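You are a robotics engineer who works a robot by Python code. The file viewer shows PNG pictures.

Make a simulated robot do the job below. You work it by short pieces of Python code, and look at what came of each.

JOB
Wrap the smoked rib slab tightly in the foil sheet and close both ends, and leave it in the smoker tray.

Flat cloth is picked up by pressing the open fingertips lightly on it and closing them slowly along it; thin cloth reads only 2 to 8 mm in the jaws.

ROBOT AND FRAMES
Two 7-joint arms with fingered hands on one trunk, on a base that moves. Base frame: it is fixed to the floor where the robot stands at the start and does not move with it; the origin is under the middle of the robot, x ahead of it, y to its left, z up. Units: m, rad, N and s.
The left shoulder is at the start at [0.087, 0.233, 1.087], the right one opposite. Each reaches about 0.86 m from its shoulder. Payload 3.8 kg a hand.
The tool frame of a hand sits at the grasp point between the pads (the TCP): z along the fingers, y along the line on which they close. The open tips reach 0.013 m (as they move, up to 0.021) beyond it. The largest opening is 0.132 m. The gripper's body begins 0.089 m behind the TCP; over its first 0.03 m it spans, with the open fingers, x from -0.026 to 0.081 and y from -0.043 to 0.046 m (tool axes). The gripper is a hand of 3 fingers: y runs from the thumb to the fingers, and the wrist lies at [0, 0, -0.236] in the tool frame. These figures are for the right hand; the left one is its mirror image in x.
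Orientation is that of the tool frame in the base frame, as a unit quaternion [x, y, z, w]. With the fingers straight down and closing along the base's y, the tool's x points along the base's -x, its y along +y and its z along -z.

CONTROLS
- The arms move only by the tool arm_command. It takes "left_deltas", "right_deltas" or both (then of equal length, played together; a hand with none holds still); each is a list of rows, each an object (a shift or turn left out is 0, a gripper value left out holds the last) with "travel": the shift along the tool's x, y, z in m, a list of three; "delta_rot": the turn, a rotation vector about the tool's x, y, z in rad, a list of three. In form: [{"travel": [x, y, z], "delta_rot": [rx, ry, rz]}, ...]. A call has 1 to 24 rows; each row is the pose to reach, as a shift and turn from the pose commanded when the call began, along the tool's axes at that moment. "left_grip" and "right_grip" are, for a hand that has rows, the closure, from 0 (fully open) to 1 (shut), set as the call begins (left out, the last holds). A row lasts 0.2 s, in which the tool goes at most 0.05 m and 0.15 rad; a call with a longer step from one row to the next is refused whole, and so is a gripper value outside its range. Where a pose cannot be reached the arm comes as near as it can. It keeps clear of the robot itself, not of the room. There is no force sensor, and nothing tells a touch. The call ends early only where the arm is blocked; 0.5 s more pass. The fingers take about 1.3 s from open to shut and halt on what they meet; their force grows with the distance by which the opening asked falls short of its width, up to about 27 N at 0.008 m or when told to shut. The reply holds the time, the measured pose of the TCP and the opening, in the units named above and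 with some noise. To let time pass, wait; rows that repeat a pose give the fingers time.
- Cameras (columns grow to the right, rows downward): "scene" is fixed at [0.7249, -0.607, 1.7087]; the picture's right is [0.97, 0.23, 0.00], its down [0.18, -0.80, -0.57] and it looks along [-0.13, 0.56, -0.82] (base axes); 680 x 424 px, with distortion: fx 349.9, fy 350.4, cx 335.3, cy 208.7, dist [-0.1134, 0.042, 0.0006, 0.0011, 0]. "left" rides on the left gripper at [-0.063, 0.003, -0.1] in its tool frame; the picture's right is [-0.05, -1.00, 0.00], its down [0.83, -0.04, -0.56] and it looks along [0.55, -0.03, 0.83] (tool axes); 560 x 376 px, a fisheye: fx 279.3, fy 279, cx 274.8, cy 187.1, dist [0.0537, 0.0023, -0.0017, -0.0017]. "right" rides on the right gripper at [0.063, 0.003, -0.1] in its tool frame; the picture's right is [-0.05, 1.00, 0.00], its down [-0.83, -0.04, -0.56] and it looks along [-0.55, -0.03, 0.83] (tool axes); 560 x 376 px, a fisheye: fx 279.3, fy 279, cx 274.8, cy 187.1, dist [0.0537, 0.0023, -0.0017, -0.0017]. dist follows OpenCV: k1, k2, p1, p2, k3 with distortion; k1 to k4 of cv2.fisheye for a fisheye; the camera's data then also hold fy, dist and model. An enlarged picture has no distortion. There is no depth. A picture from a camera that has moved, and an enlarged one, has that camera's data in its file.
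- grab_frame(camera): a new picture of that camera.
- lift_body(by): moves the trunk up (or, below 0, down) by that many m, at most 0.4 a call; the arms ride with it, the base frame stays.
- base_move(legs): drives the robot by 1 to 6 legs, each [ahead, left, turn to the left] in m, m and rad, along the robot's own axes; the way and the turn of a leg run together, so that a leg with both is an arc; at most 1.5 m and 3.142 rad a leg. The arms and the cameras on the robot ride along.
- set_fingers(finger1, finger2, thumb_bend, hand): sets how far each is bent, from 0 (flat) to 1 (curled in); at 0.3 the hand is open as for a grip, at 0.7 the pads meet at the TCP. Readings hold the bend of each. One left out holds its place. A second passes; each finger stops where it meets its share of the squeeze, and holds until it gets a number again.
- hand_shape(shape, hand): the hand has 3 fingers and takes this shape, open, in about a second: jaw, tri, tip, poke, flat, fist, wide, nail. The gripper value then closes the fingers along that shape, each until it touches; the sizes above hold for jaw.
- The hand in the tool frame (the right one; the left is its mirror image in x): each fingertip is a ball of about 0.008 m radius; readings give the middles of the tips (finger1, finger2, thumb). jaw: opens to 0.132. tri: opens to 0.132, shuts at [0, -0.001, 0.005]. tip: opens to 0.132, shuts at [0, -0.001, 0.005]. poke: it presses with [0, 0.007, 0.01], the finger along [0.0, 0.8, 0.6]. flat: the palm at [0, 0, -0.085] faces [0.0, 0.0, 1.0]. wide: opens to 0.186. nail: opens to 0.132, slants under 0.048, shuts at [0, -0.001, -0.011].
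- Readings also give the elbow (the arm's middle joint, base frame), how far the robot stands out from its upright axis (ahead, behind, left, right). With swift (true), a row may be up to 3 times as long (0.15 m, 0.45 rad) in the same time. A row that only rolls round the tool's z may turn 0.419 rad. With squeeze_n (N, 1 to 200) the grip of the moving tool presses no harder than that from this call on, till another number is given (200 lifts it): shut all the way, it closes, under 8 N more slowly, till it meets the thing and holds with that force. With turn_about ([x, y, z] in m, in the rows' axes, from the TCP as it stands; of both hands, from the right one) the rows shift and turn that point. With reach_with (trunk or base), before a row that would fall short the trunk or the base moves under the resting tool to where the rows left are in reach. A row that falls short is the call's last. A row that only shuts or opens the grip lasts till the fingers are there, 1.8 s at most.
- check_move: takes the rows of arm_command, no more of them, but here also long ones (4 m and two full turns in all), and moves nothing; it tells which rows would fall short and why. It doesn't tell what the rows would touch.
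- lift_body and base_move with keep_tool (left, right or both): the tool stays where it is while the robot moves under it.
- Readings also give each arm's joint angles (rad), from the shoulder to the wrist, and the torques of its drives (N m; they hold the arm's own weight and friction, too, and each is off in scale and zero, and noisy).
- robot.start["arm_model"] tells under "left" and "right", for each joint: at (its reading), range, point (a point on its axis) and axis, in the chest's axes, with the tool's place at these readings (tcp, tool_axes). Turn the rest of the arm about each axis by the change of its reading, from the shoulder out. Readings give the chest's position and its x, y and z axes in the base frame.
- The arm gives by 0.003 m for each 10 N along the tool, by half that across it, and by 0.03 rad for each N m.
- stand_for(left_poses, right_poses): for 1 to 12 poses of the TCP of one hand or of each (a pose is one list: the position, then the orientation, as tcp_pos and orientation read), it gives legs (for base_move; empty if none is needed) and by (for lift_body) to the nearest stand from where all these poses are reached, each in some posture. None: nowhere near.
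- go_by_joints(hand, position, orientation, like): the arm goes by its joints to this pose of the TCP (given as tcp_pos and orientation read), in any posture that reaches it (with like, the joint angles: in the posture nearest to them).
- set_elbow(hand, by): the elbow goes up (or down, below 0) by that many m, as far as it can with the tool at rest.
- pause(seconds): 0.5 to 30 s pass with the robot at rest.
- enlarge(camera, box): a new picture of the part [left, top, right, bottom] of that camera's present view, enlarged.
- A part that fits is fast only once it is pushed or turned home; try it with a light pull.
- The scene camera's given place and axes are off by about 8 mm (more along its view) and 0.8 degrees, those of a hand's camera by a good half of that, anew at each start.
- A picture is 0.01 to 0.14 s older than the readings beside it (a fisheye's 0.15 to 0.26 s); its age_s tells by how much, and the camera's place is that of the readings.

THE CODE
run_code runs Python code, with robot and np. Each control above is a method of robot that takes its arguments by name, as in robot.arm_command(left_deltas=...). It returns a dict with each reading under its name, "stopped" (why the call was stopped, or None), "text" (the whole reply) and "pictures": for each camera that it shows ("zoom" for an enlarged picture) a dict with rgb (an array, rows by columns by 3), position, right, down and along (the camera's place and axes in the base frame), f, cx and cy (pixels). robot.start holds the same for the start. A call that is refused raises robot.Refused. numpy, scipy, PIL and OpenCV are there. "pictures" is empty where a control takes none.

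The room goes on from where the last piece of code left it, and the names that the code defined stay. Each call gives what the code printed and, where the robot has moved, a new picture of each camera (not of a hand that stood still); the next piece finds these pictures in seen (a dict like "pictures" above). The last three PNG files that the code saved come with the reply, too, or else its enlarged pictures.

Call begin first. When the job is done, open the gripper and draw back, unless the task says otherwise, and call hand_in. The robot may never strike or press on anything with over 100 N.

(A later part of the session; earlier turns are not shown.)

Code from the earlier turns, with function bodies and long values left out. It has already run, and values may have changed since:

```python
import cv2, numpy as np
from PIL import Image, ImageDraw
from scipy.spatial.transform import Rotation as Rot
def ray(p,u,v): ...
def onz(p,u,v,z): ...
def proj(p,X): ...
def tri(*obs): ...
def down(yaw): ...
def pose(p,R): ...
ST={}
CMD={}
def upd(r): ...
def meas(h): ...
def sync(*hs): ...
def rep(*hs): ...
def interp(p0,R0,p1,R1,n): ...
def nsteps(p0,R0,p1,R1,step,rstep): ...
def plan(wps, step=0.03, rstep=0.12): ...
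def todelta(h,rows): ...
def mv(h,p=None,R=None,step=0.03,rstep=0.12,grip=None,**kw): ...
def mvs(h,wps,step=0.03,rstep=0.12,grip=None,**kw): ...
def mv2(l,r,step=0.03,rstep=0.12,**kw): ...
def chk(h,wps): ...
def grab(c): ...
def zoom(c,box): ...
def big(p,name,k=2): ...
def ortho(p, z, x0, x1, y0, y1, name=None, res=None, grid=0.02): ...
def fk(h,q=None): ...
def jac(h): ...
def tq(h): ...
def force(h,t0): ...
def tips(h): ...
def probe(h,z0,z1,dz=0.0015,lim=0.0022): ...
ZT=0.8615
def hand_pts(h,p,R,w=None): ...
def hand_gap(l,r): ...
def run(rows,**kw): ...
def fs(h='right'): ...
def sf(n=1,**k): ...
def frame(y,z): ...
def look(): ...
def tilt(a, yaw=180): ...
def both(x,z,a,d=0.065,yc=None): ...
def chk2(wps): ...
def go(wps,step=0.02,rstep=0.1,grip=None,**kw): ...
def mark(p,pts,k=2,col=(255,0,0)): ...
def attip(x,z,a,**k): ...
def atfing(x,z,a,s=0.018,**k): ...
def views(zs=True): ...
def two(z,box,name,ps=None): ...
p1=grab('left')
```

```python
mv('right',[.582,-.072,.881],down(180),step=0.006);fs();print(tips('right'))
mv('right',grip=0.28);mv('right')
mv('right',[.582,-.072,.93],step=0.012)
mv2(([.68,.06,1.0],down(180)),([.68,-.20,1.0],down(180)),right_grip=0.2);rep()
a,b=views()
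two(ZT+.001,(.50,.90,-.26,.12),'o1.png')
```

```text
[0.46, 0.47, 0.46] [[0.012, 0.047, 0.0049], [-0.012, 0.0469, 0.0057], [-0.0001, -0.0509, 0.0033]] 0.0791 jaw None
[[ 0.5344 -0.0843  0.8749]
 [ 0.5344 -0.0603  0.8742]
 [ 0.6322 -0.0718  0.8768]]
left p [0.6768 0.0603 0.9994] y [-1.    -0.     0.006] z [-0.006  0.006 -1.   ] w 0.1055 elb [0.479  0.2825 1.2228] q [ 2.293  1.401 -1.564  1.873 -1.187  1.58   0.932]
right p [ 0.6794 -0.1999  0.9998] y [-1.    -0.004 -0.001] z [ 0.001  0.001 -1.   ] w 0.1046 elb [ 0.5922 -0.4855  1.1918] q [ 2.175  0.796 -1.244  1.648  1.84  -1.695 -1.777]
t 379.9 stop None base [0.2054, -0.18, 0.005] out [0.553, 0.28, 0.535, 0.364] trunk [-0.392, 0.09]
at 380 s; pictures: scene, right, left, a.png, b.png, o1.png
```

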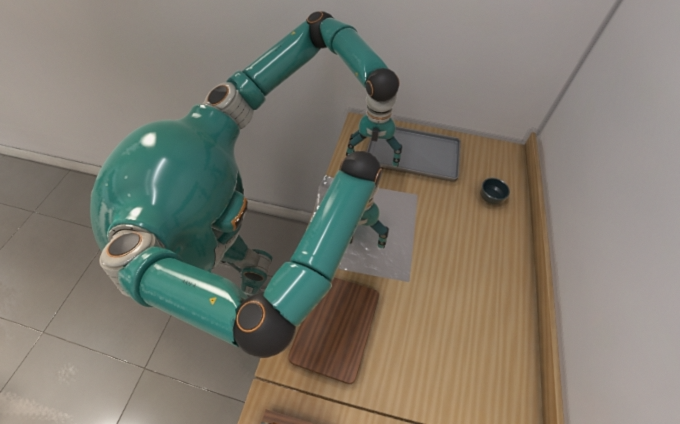

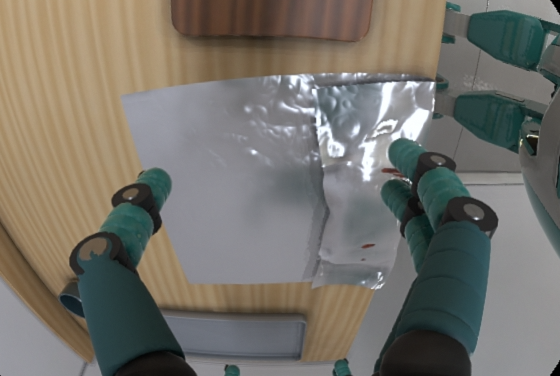

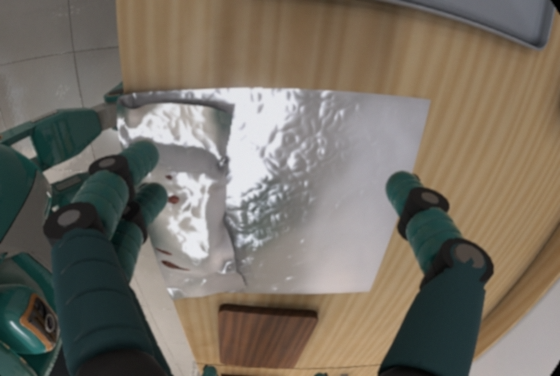

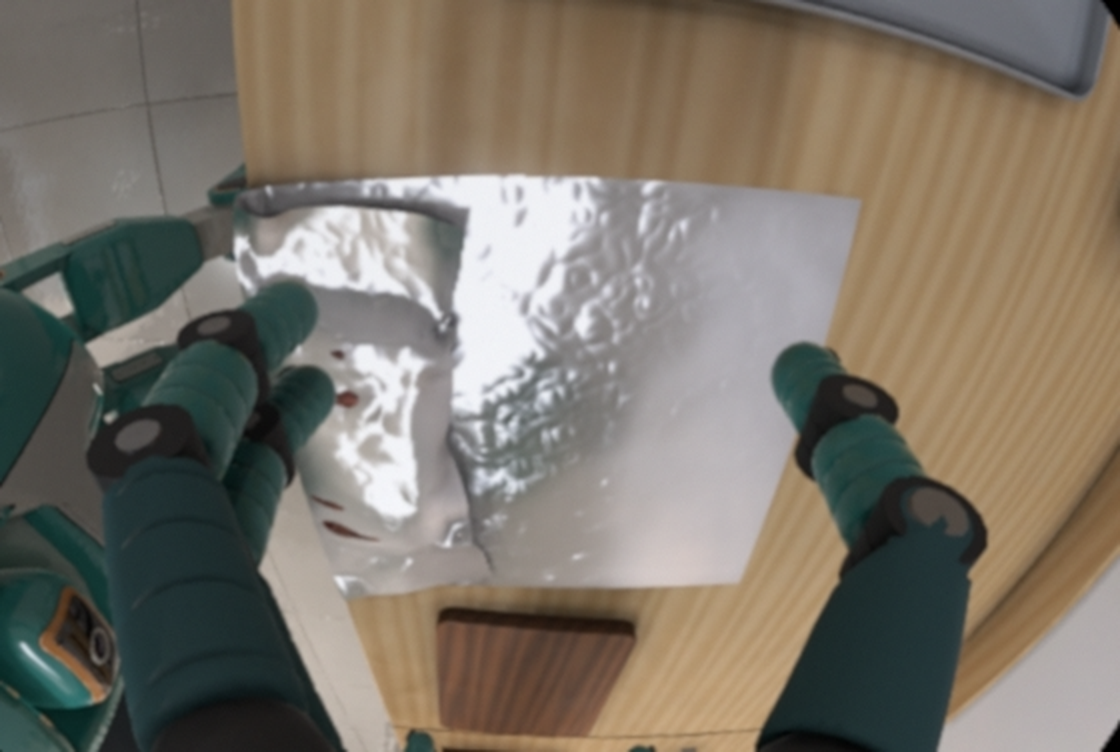

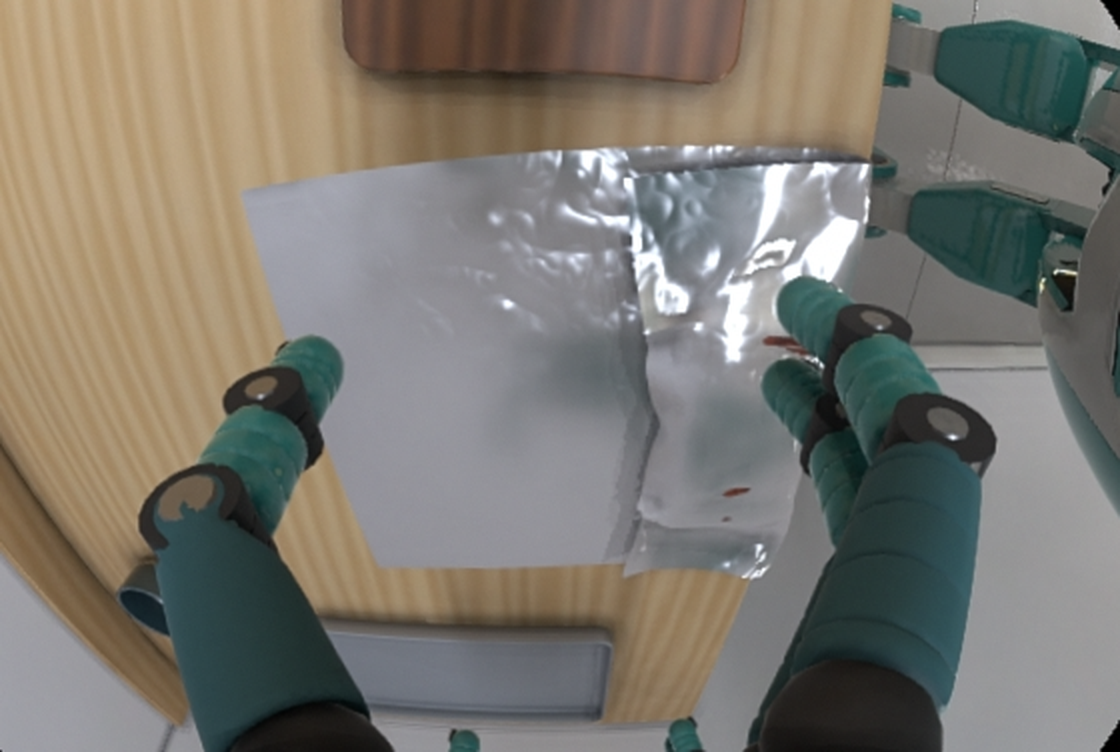

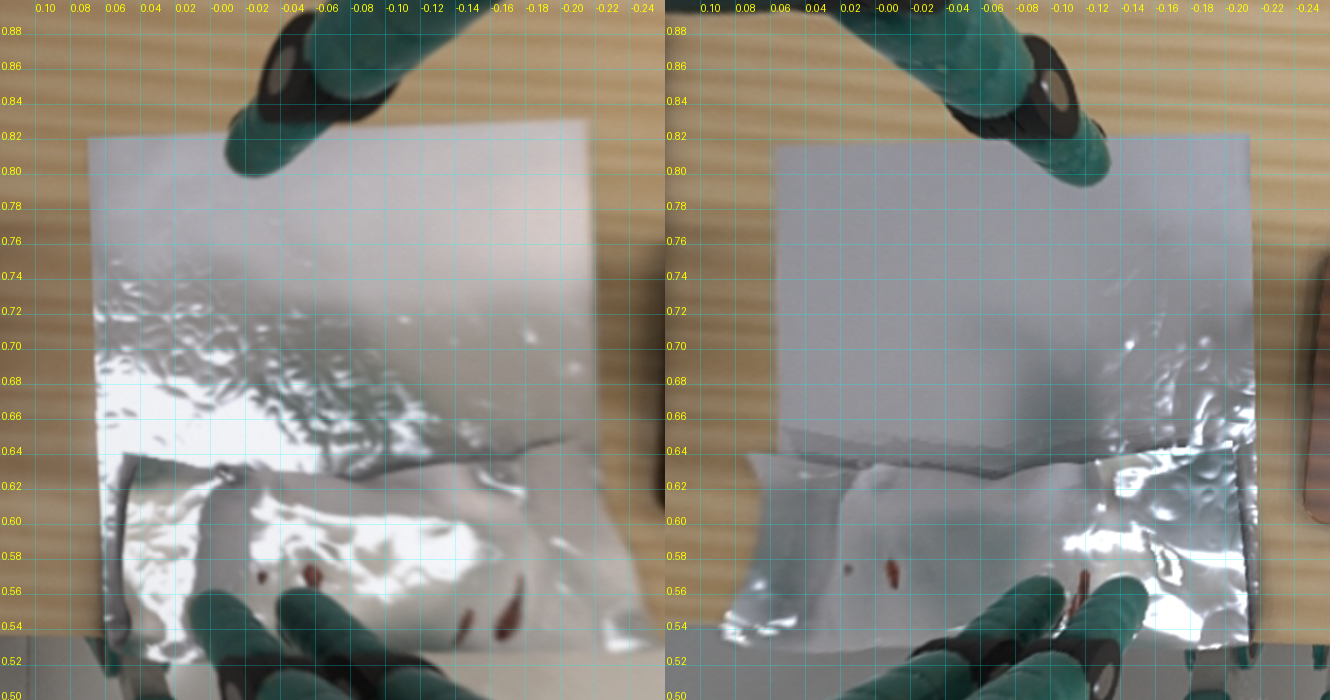

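```python
YC=-0.075
def far(x,z,a): 
    w=both(x,z,a,d=0.062);w['left'][0][0]-=0.002;w['right'][0][0]+=0.002;return w
go([far(.787,.93,-2)],step=0.025,grip=0.7)
go([far(.787,.885,-2)],step=0.012);go([far(.787,.879,-2)])
T0={h:tq(h) for h in('left','right')}
for z in (.877,.8755,.874,.873):
    go([far(.787,z,-2)]);print(z,[ (tips(h)[:,2].round(4),force(h,T0[h]).round(1)) for h in('left','right')])
print(tips('left'),tips('right'))
a,b=views()
```

```text
0.877 [(array([0.8724, 0.8721, 0.8708]), array([ 0.1, -0.5,  0.9])), (array([0.8743, 0.8734, 0.8731]), array([ 0.2,  0.4, -0.3]))]
0.8755 [(array([0.8721, 0.8718, 0.8705]), array([-0.2, -0.6,  0.9])), (array([0.8729, 0.872 , 0.8717]), array([ 0. ,  1.5, -1.1]))]
0.874 [(array([0.8706, 0.8703, 0.8691]), array([ 1.3, -1.2,  2.6])), (array([0.8711, 0.8703, 0.87  ]), array([0.7, 1.2, 2. ]))]
0.873 [(array([0.8707, 0.8704, 0.8699]), array([ 1.2, -2. ,  5.6])), (array([0.8708, 0.87  , 0.8699]), array([1. , 1. , 5.1]))]
[[ 0.7554 -0.002   0.8707]
 [ 0.7552 -0.0257  0.8704]
 [ 0.8121 -0.0137  0.8699]] [[ 0.7622 -0.1472  0.8708]
 [ 0.7622 -0.1237  0.87  ]
 [ 0.8188 -0.135   0.8699]]
at 386 s; pictures: scene, right, left, a.png, b.png
```

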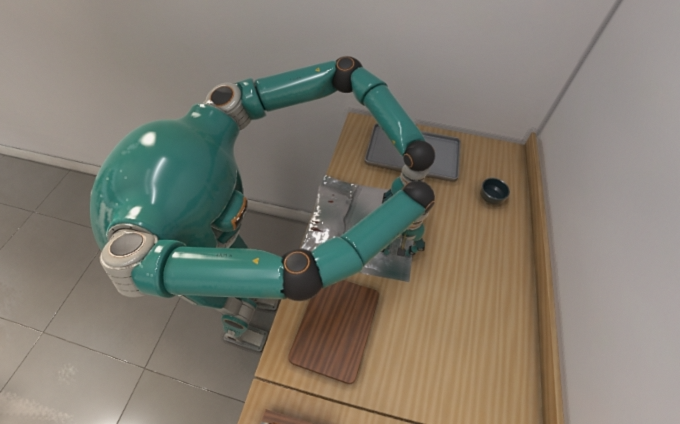

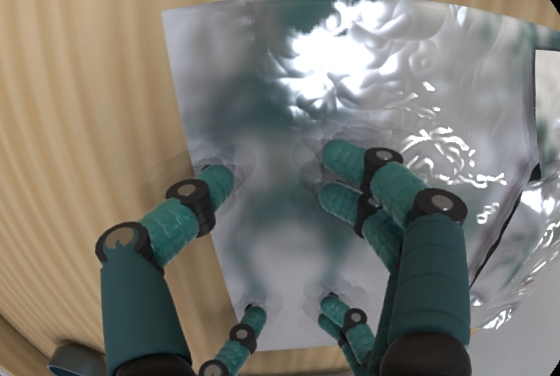

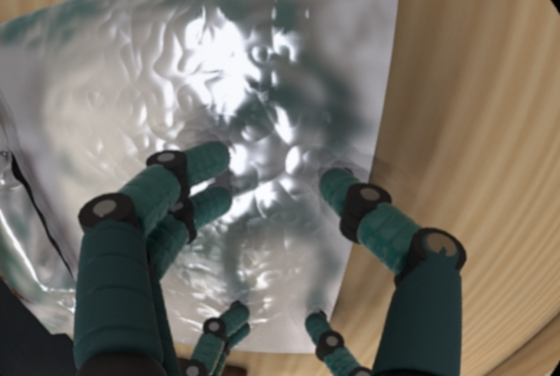

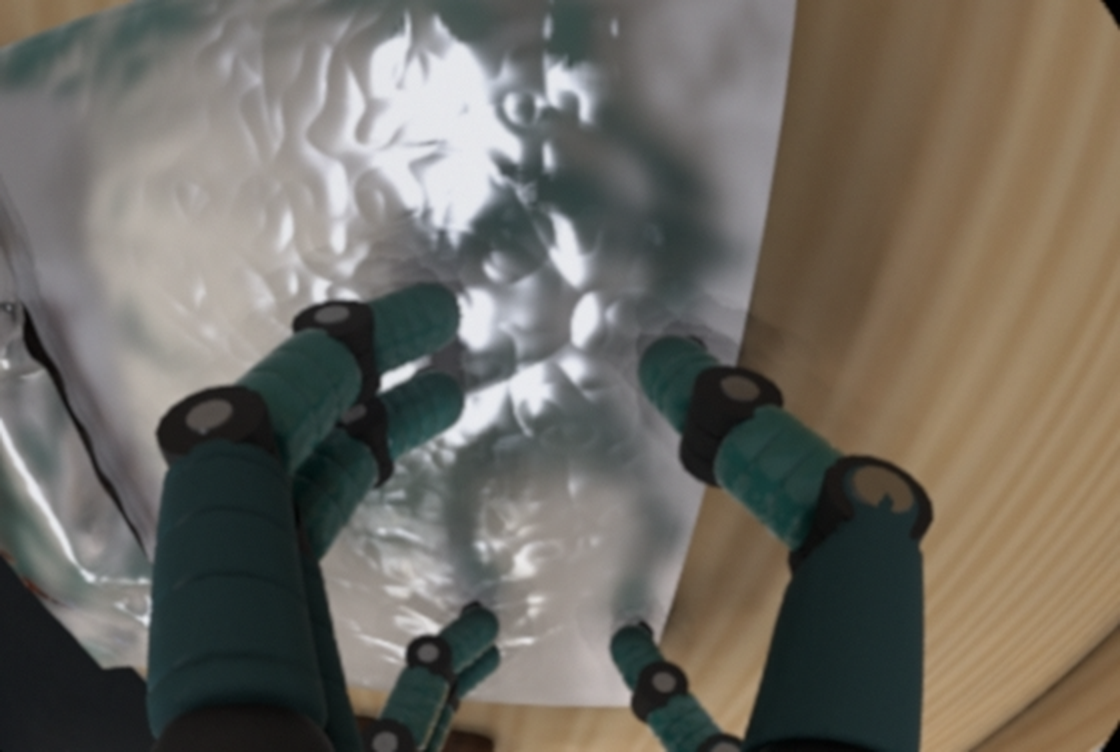

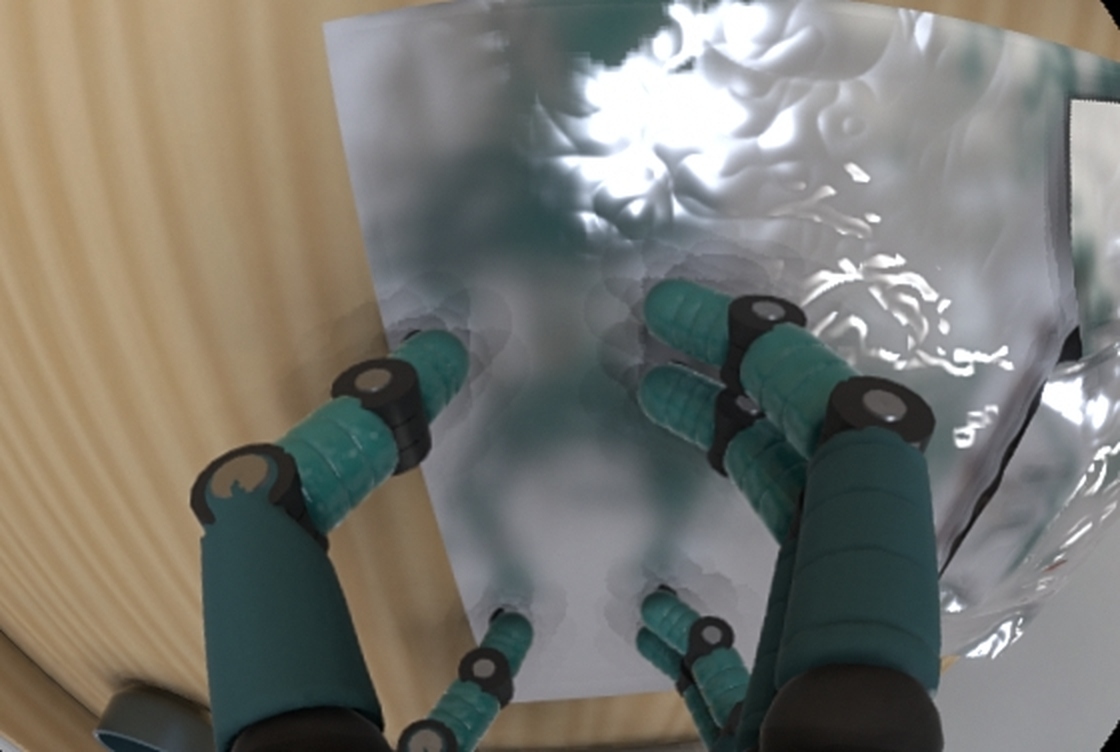

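```python
x=.787
for g in (0.75,0.8,0.85):
    x-=0.0033
    go([far(x,.8725,-2)],step=0.002,grip=g,squeeze_n=12)
    print(g,[ (ST[h+'_grip_width'],tips(h)[:,[0,2]].round(4).tolist(),force(h,T0[h]).round(1)) for h in('left','right')])
a,b=views()
```

```text
0.75 [(0.0253, [[0.7628, 0.8702], [0.7628, 0.8706], [0.7949, 0.8708]], array([-0.7, -0.5,  0.9])), (0.0257, [[0.7689, 0.8696], [0.7684, 0.8698], [0.7997, 0.8707]], array([-0.3, -0. ,  1.4]))]
0.8 [(0.0263, [[0.7556, 0.8711], [0.7549, 0.8703], [0.7972, 0.8705]], array([-0.2, -1.6,  4.5])), (0.0271, [[0.7612, 0.8711], [0.7603, 0.8709], [0.8037, 0.8723]], array([-0.6,  1.1,  2.7]))]
0.85 [(0.0146, [[0.7626, 0.8698], [0.7623, 0.8691], [0.7821, 0.8711]], array([-0.5, -0.8,  1.8])), (0.0151, [[0.7706, 0.8706], [0.7705, 0.8698], [0.7898, 0.8734]], array([-0.1,  0.8,  0.1]))]
at 390 s; pictures: scene, right, left, a.png, b.png
```

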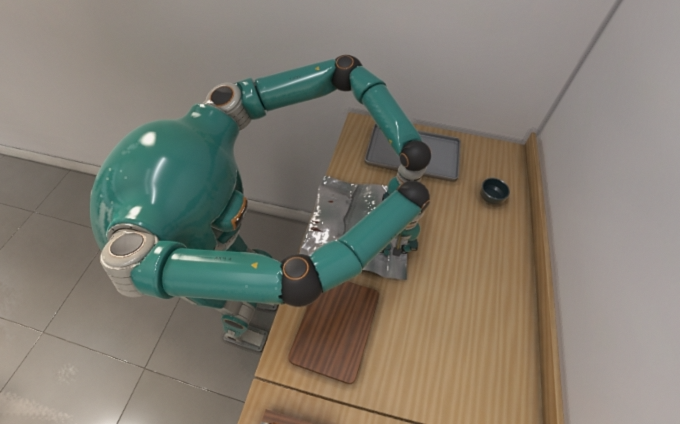

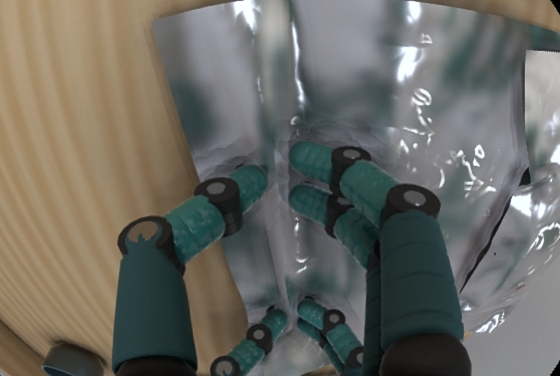

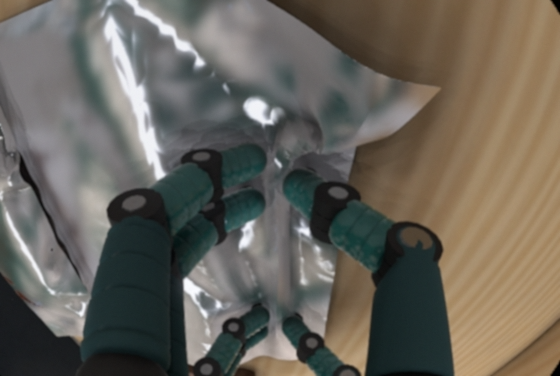

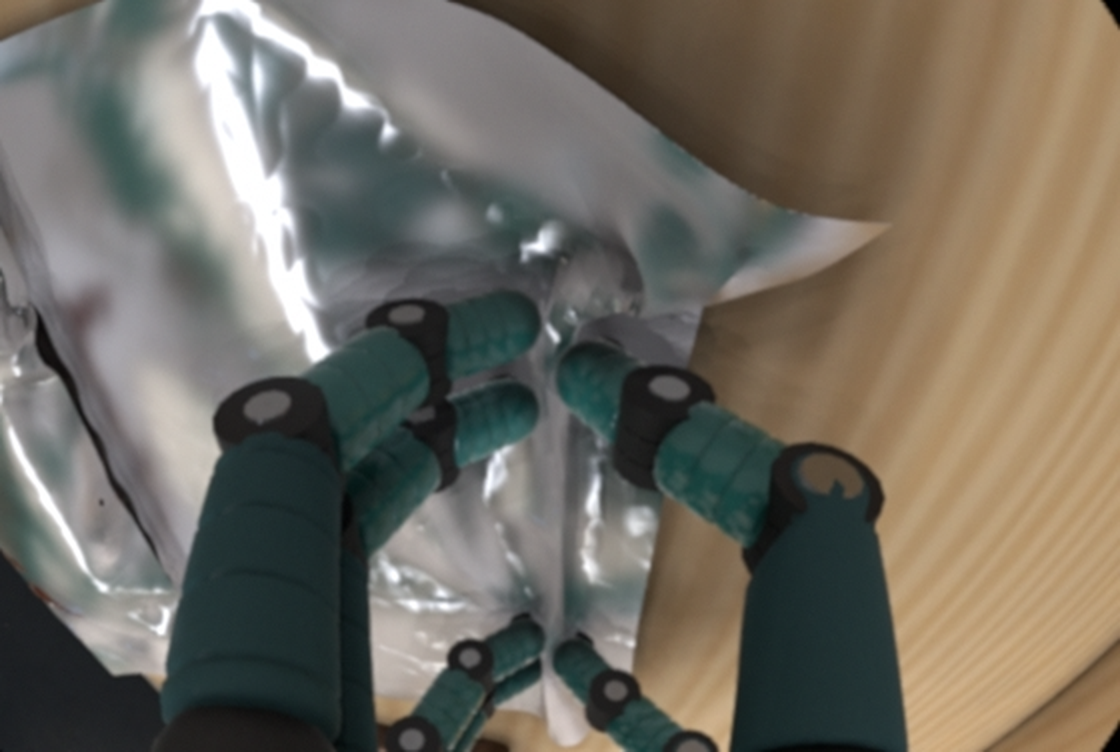

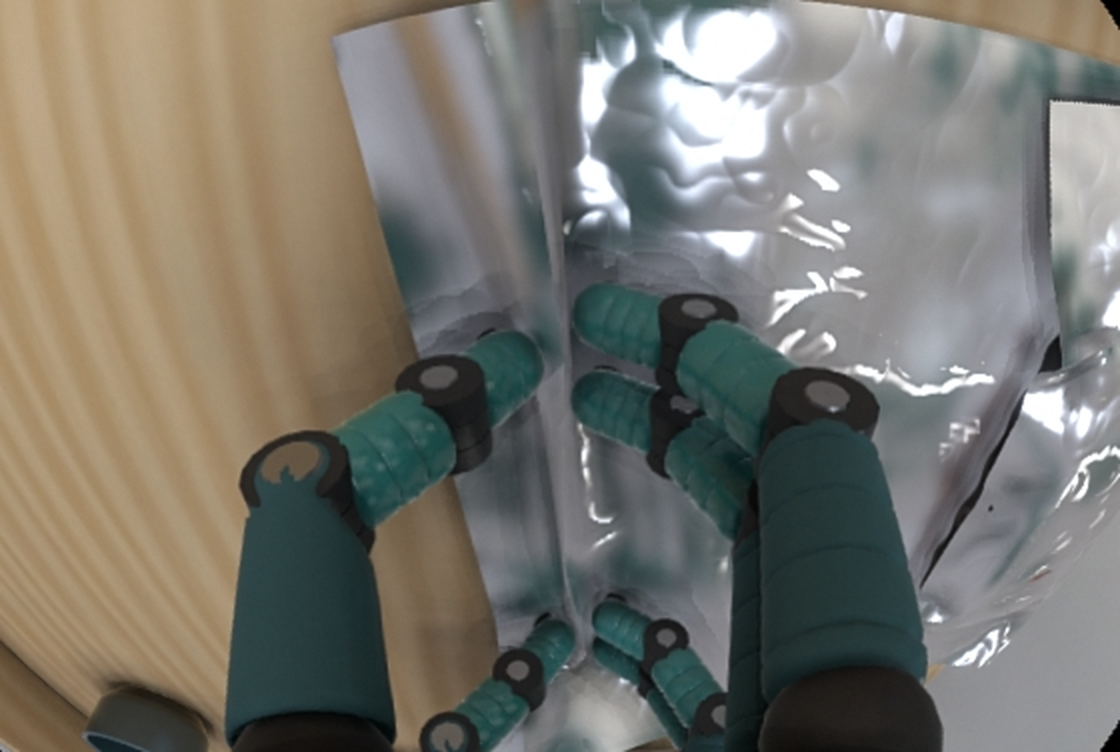

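```python
go([far(.776,.872,-2)],step=0.002)
go([far(.775,.872,-2)],grip=1.0,squeeze_n=12);go([far(.775,.872,-2)]);go([far(.775,.872,-2)])
print([ (ST[h+'_grip_width'],tips(h)[:,[0,2]].round(4).tolist(),force(h,T0[h]).round(1)) for h in('left','right')])
c=grab('left');d=grab('right')
go([far(.773,.90,-5)],step=0.005)
print([ (ST[h+'_grip_width'],tips(h)[:,[0,2]].round(4).tolist()) for h in('left','right')])
a,b=views();Image.fromarray(np.hstack([c['rgb'],d['rgb']])).save('c.png')
```

```text
err left [-0.0019 -0.0005  0.0037] 0.005
[(0.0, [[0.7656, 0.8685], [0.7669, 0.869], [0.7768, 0.871]], array([ 1. , -1.7,  6.6])), (0.0001, [[0.7749, 0.8689], [0.7734, 0.8688], [0.7851, 0.8699]], array([-0.2,  1.1,  7.9]))]
[(0.0, [[0.7639, 0.895], [0.764, 0.8953], [0.774, 0.8968]]), (0.0001, [[0.7704, 0.8946], [0.769, 0.8947], [0.7805, 0.8951]])]
at 395 s; pictures: scene, right, left, a.png, b.png, c.png
```

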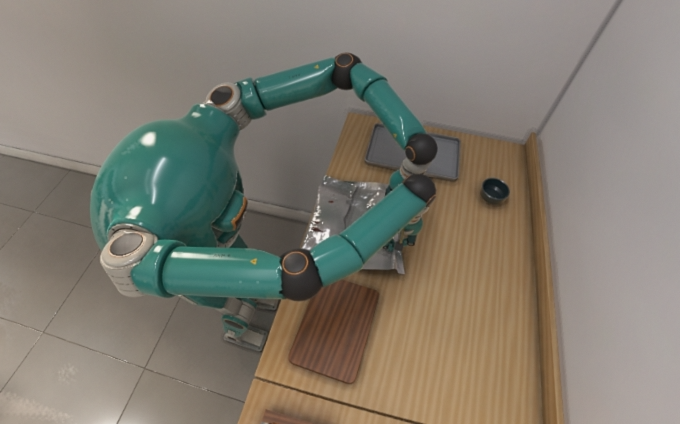

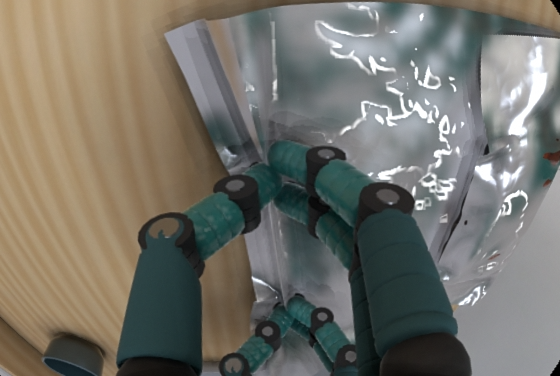

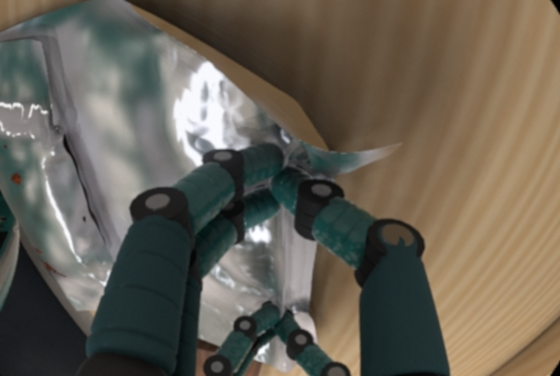

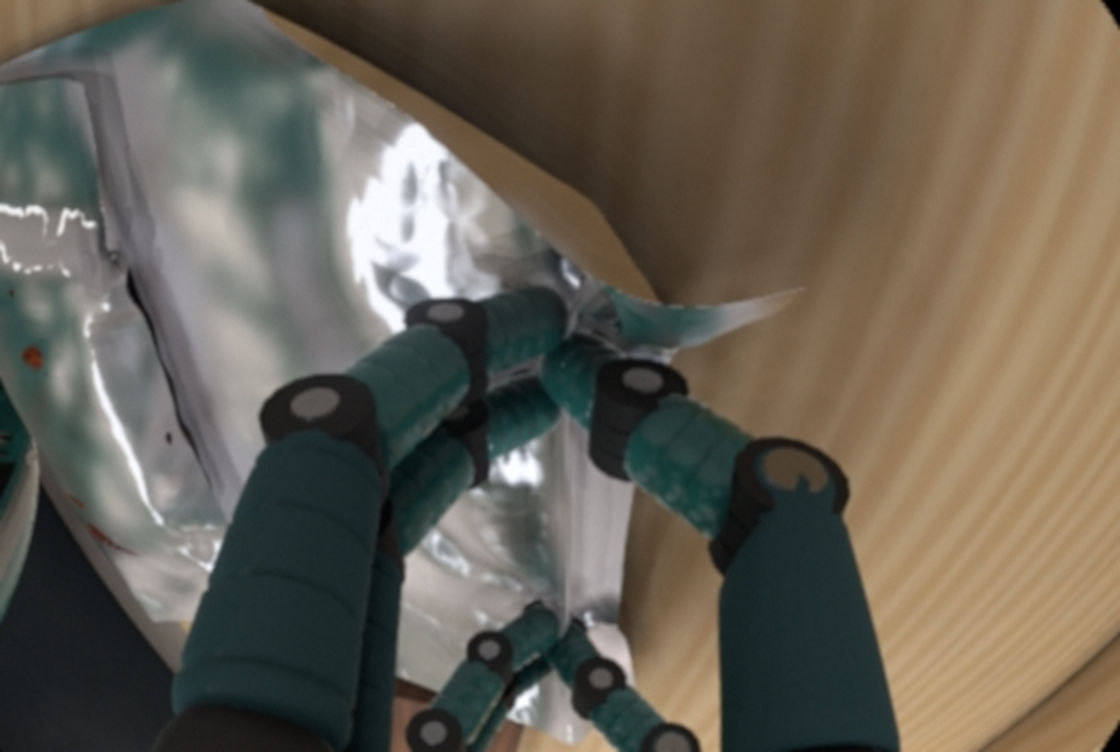

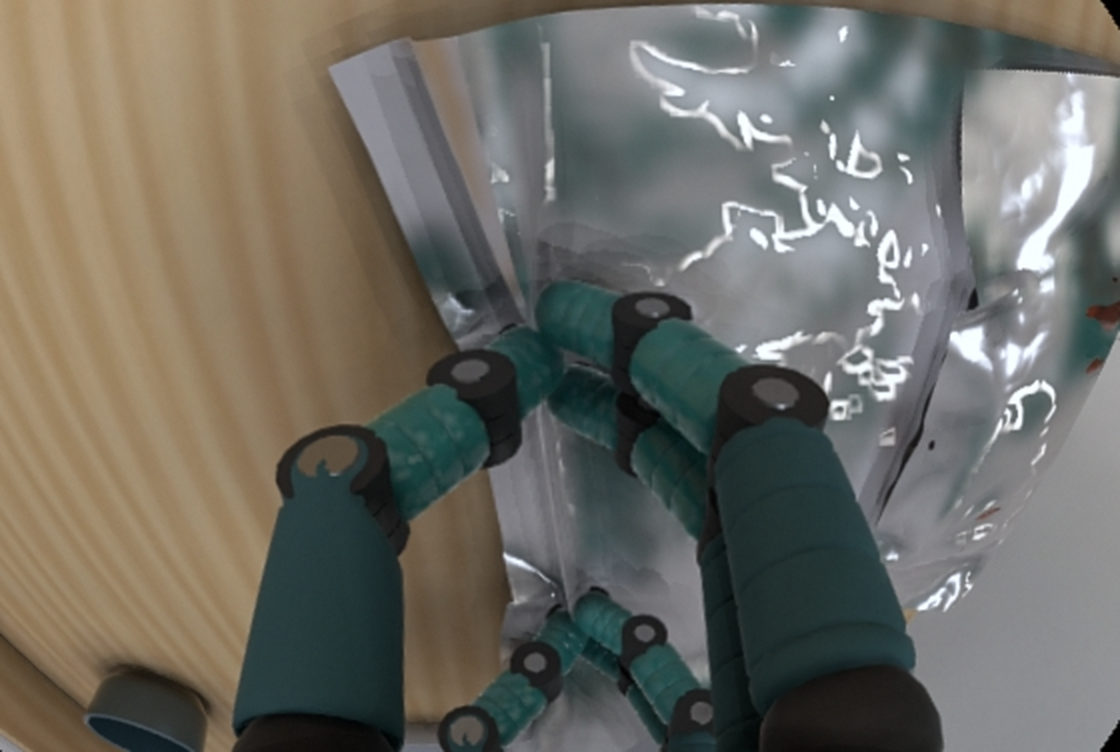

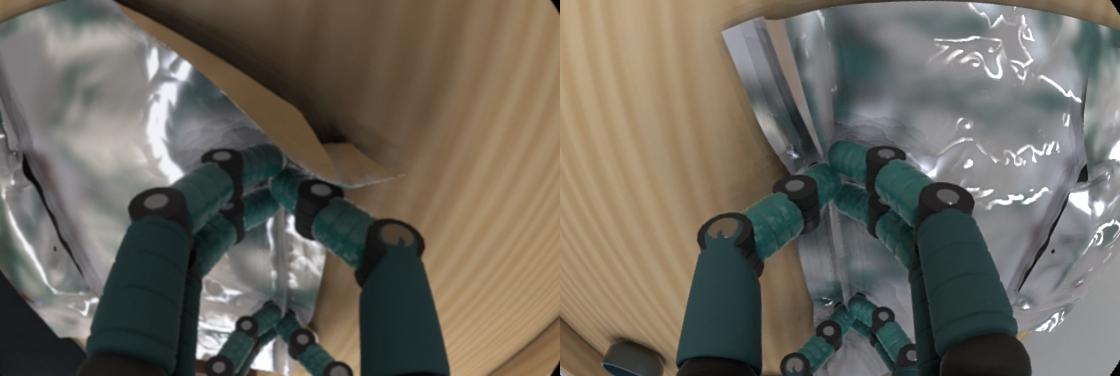

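```python
mv('left',grip=0.8);mv('left')
mv('left',[.771,-.013,.96],step=0.012)
mv('left',[.75,.07,1.0],down(180),grip=0.2)
a,b=views();big(zoom('scene',[290,160,460,300]),'c.png',1)
```

```text
at 399 s; pictures: scene, left, a.png, b.png, c.png
```

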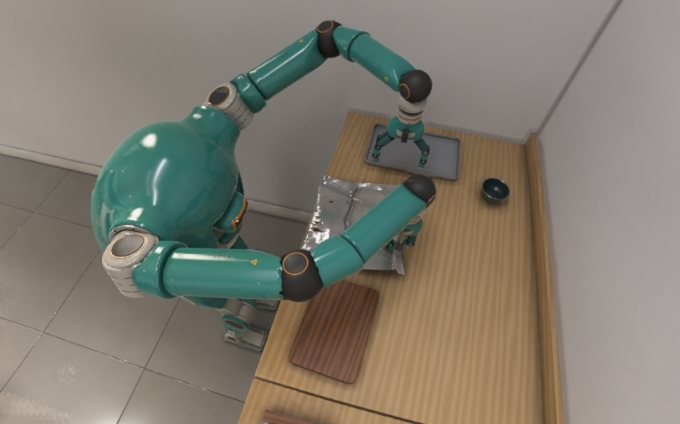

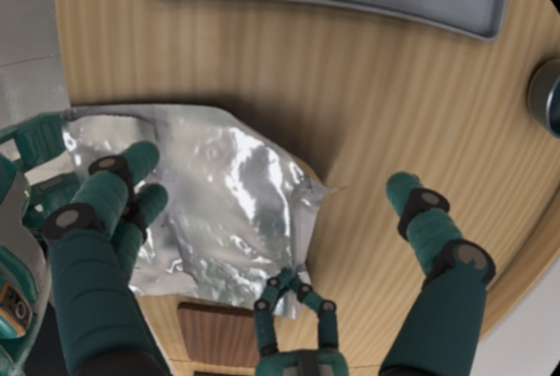

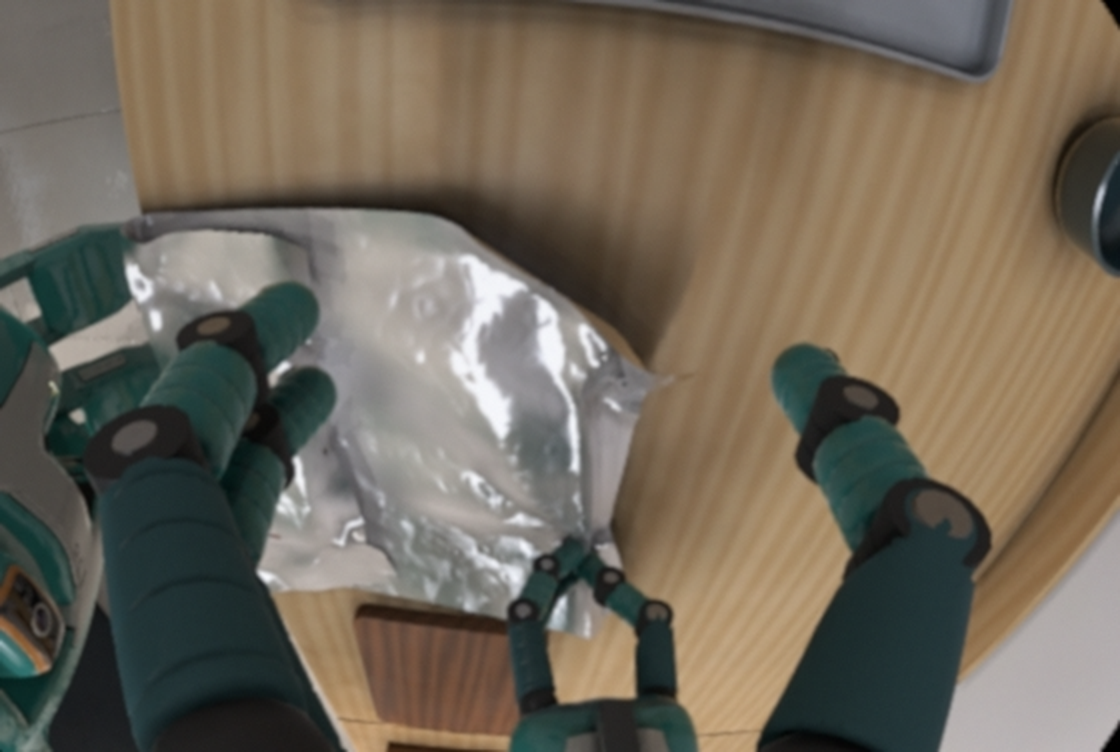

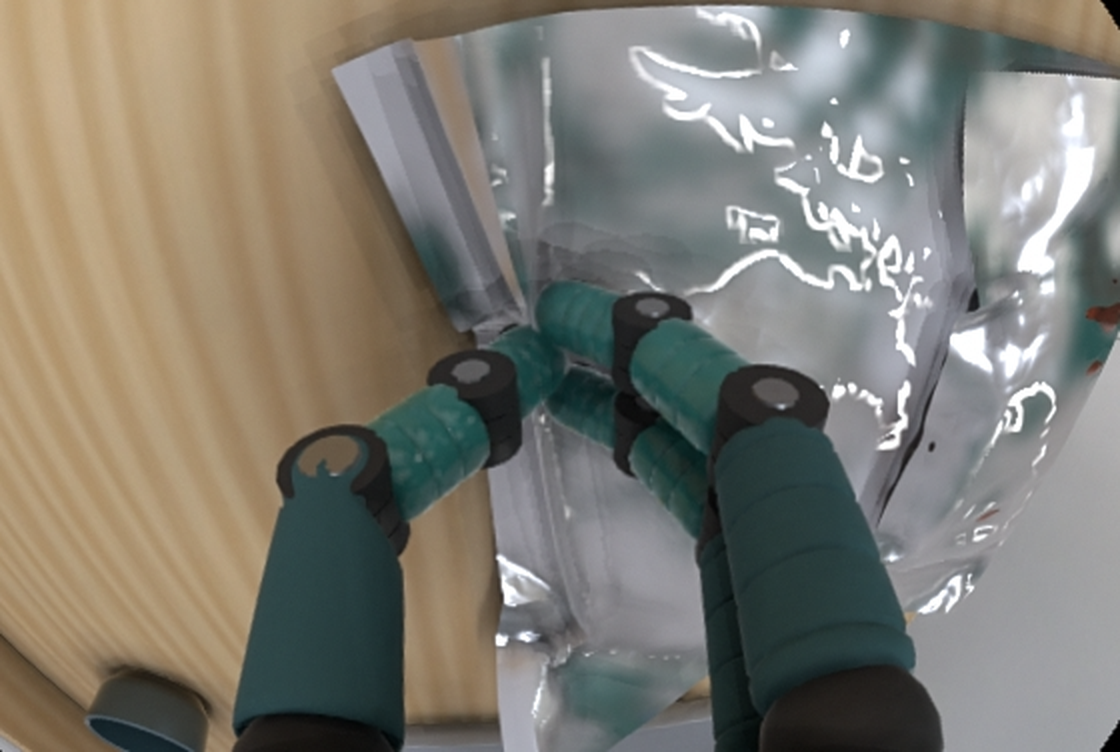

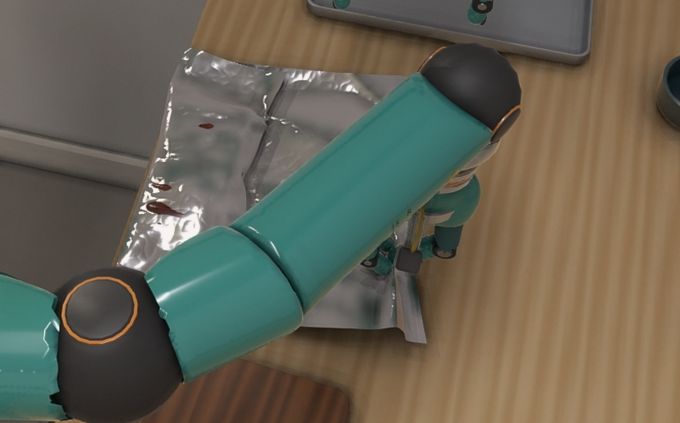

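```python
mv('right',[.779,-.137,.876],tilt(-2),step=0.006)
def lean(b,R):  # wrist toward +y by b degrees
    return Rot.from_rotvec([-np.radians(b),0,0])*R
print(lean(10,down(180)).as_matrix()[:,2])
Rw=lean(10,tilt(-2))
mv('left',[.76,-.04,1.0],Rw,grip=0.72)
mv('left',[.76,-.04,.90],step=0.015)
a0=grab('left')
mvs('left',[([.76,-.04,.877],None),([.765,-.01,.8755],None),([.775,.025,.8755],None)],step=0.005)
a1=grab('left')
mvs('left',[([.782,.05,.8755],None)],step=0.005)
mv('left',[.782,.055,.93],step=0.012)
mv('left',[.75,.07,1.0],down(180),grip=0.2)
a,b=views();Image.fromarray(np.hstack([a0['rgb'],a1['rgb']])).save('c.png')
```

```text
[-0.     -0.1736 -0.9848]
at 413 s; pictures: scene, right, a.png, b.png, c.png
```

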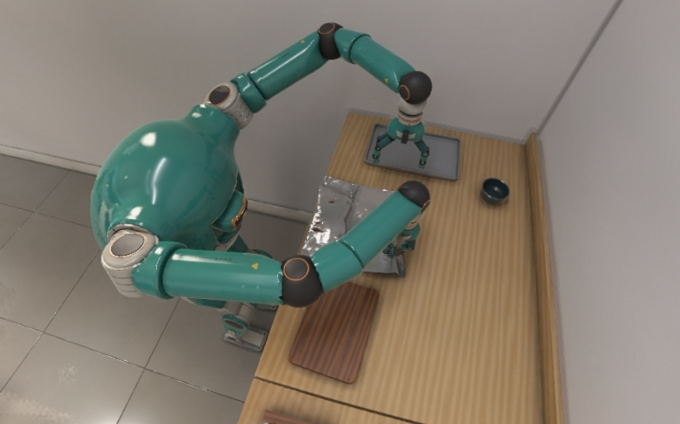

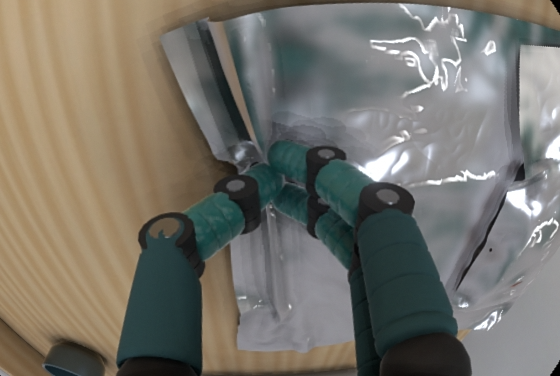

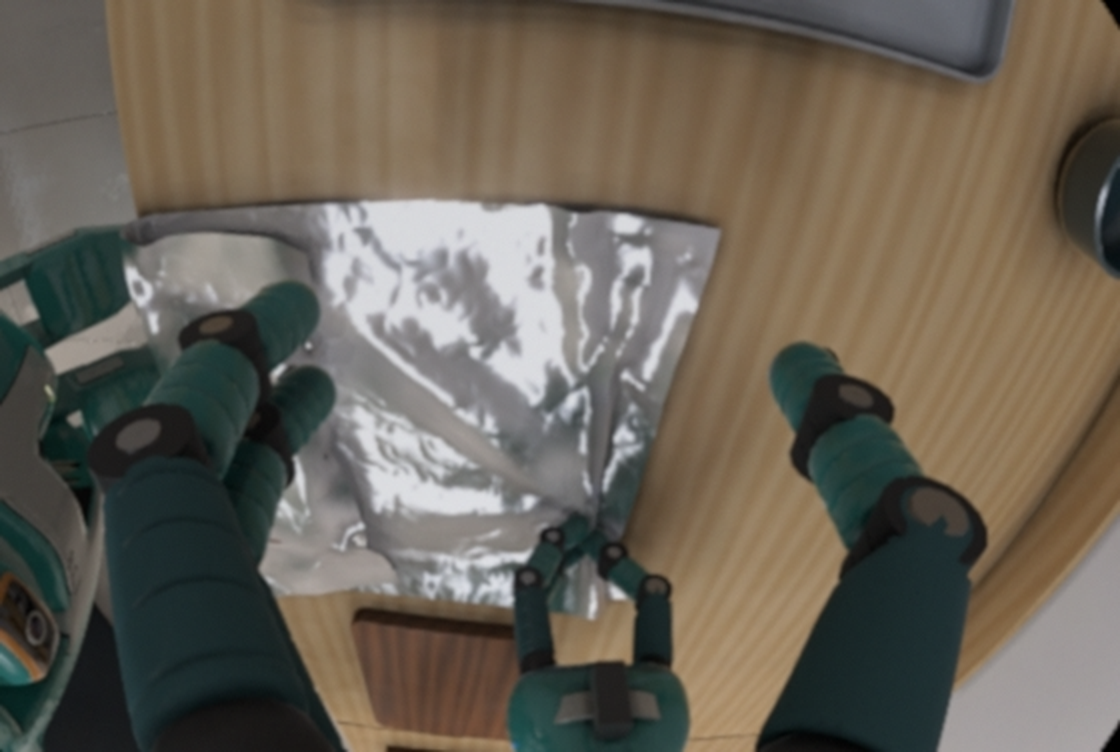

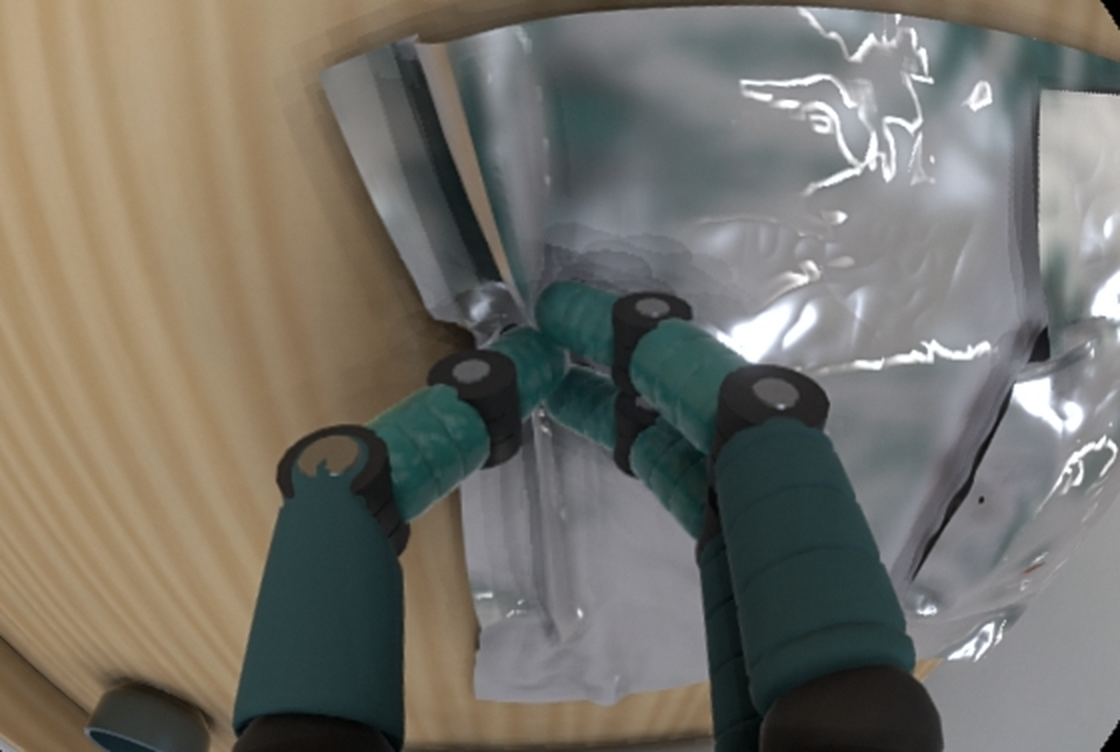

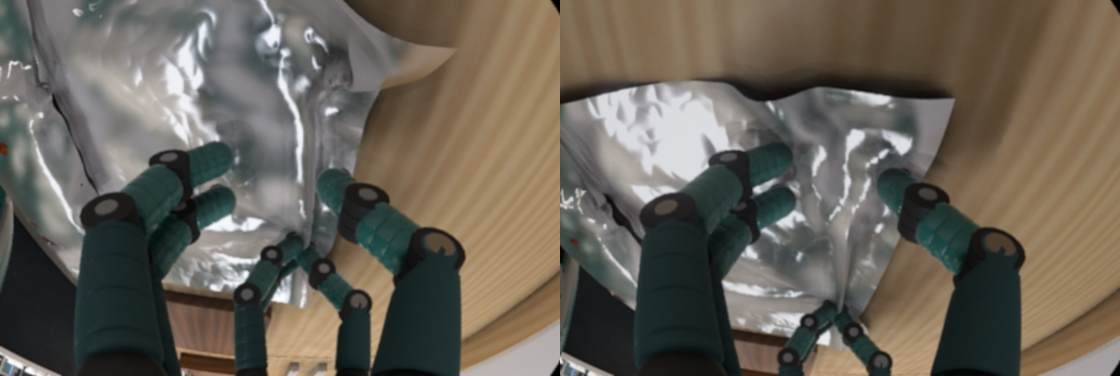

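```python
def tp(x,y,z,a): return (np.array([x-0.005*np.sin(np.radians(a)),y,z+0.005*np.cos(np.radians(a))]),tilt(a))
mv('left',[.72,.10,1.06])
wp=[]
for th,aa in ((12,0),(25,5),(40,10),(52,15),(62,20)):
    t=np.radians(th);wp.append(tp(.627+.152*np.cos(t),-.137,ZT+.152*np.sin(t),aa))
mvs('right',wp,step=0.01);rep()
a,b=views();big(zoom('scene',[290,140,460,300]),'c.png',1)
```

```text
left p [0.7199 0.1012 1.0609] y [-1.    -0.003  0.007] z [-0.007  0.001 -1.   ] w 0.1035 elb [0.4812 0.2693 1.2332] q [ 2.328  1.363 -1.522  1.573 -1.175  1.745  0.717]
right p [ 0.6959 -0.1375  1.0027] y [-0.941 -0.001 -0.339] z [ 0.339  0.002 -0.941] w 0.0001 elb [ 0.5931 -0.4344  1.2097] q [ 2.257  0.663 -1.312  1.74   1.545 -1.597 -1.56 ]
t 417.9 stop None base [0.2055, -0.1799, 0.005] out [0.597, 0.28, 0.524, 0.319] trunk [-0.392, 0.09]
at 418 s; pictures: scene, right, left, a.png, b.png, c.png
```

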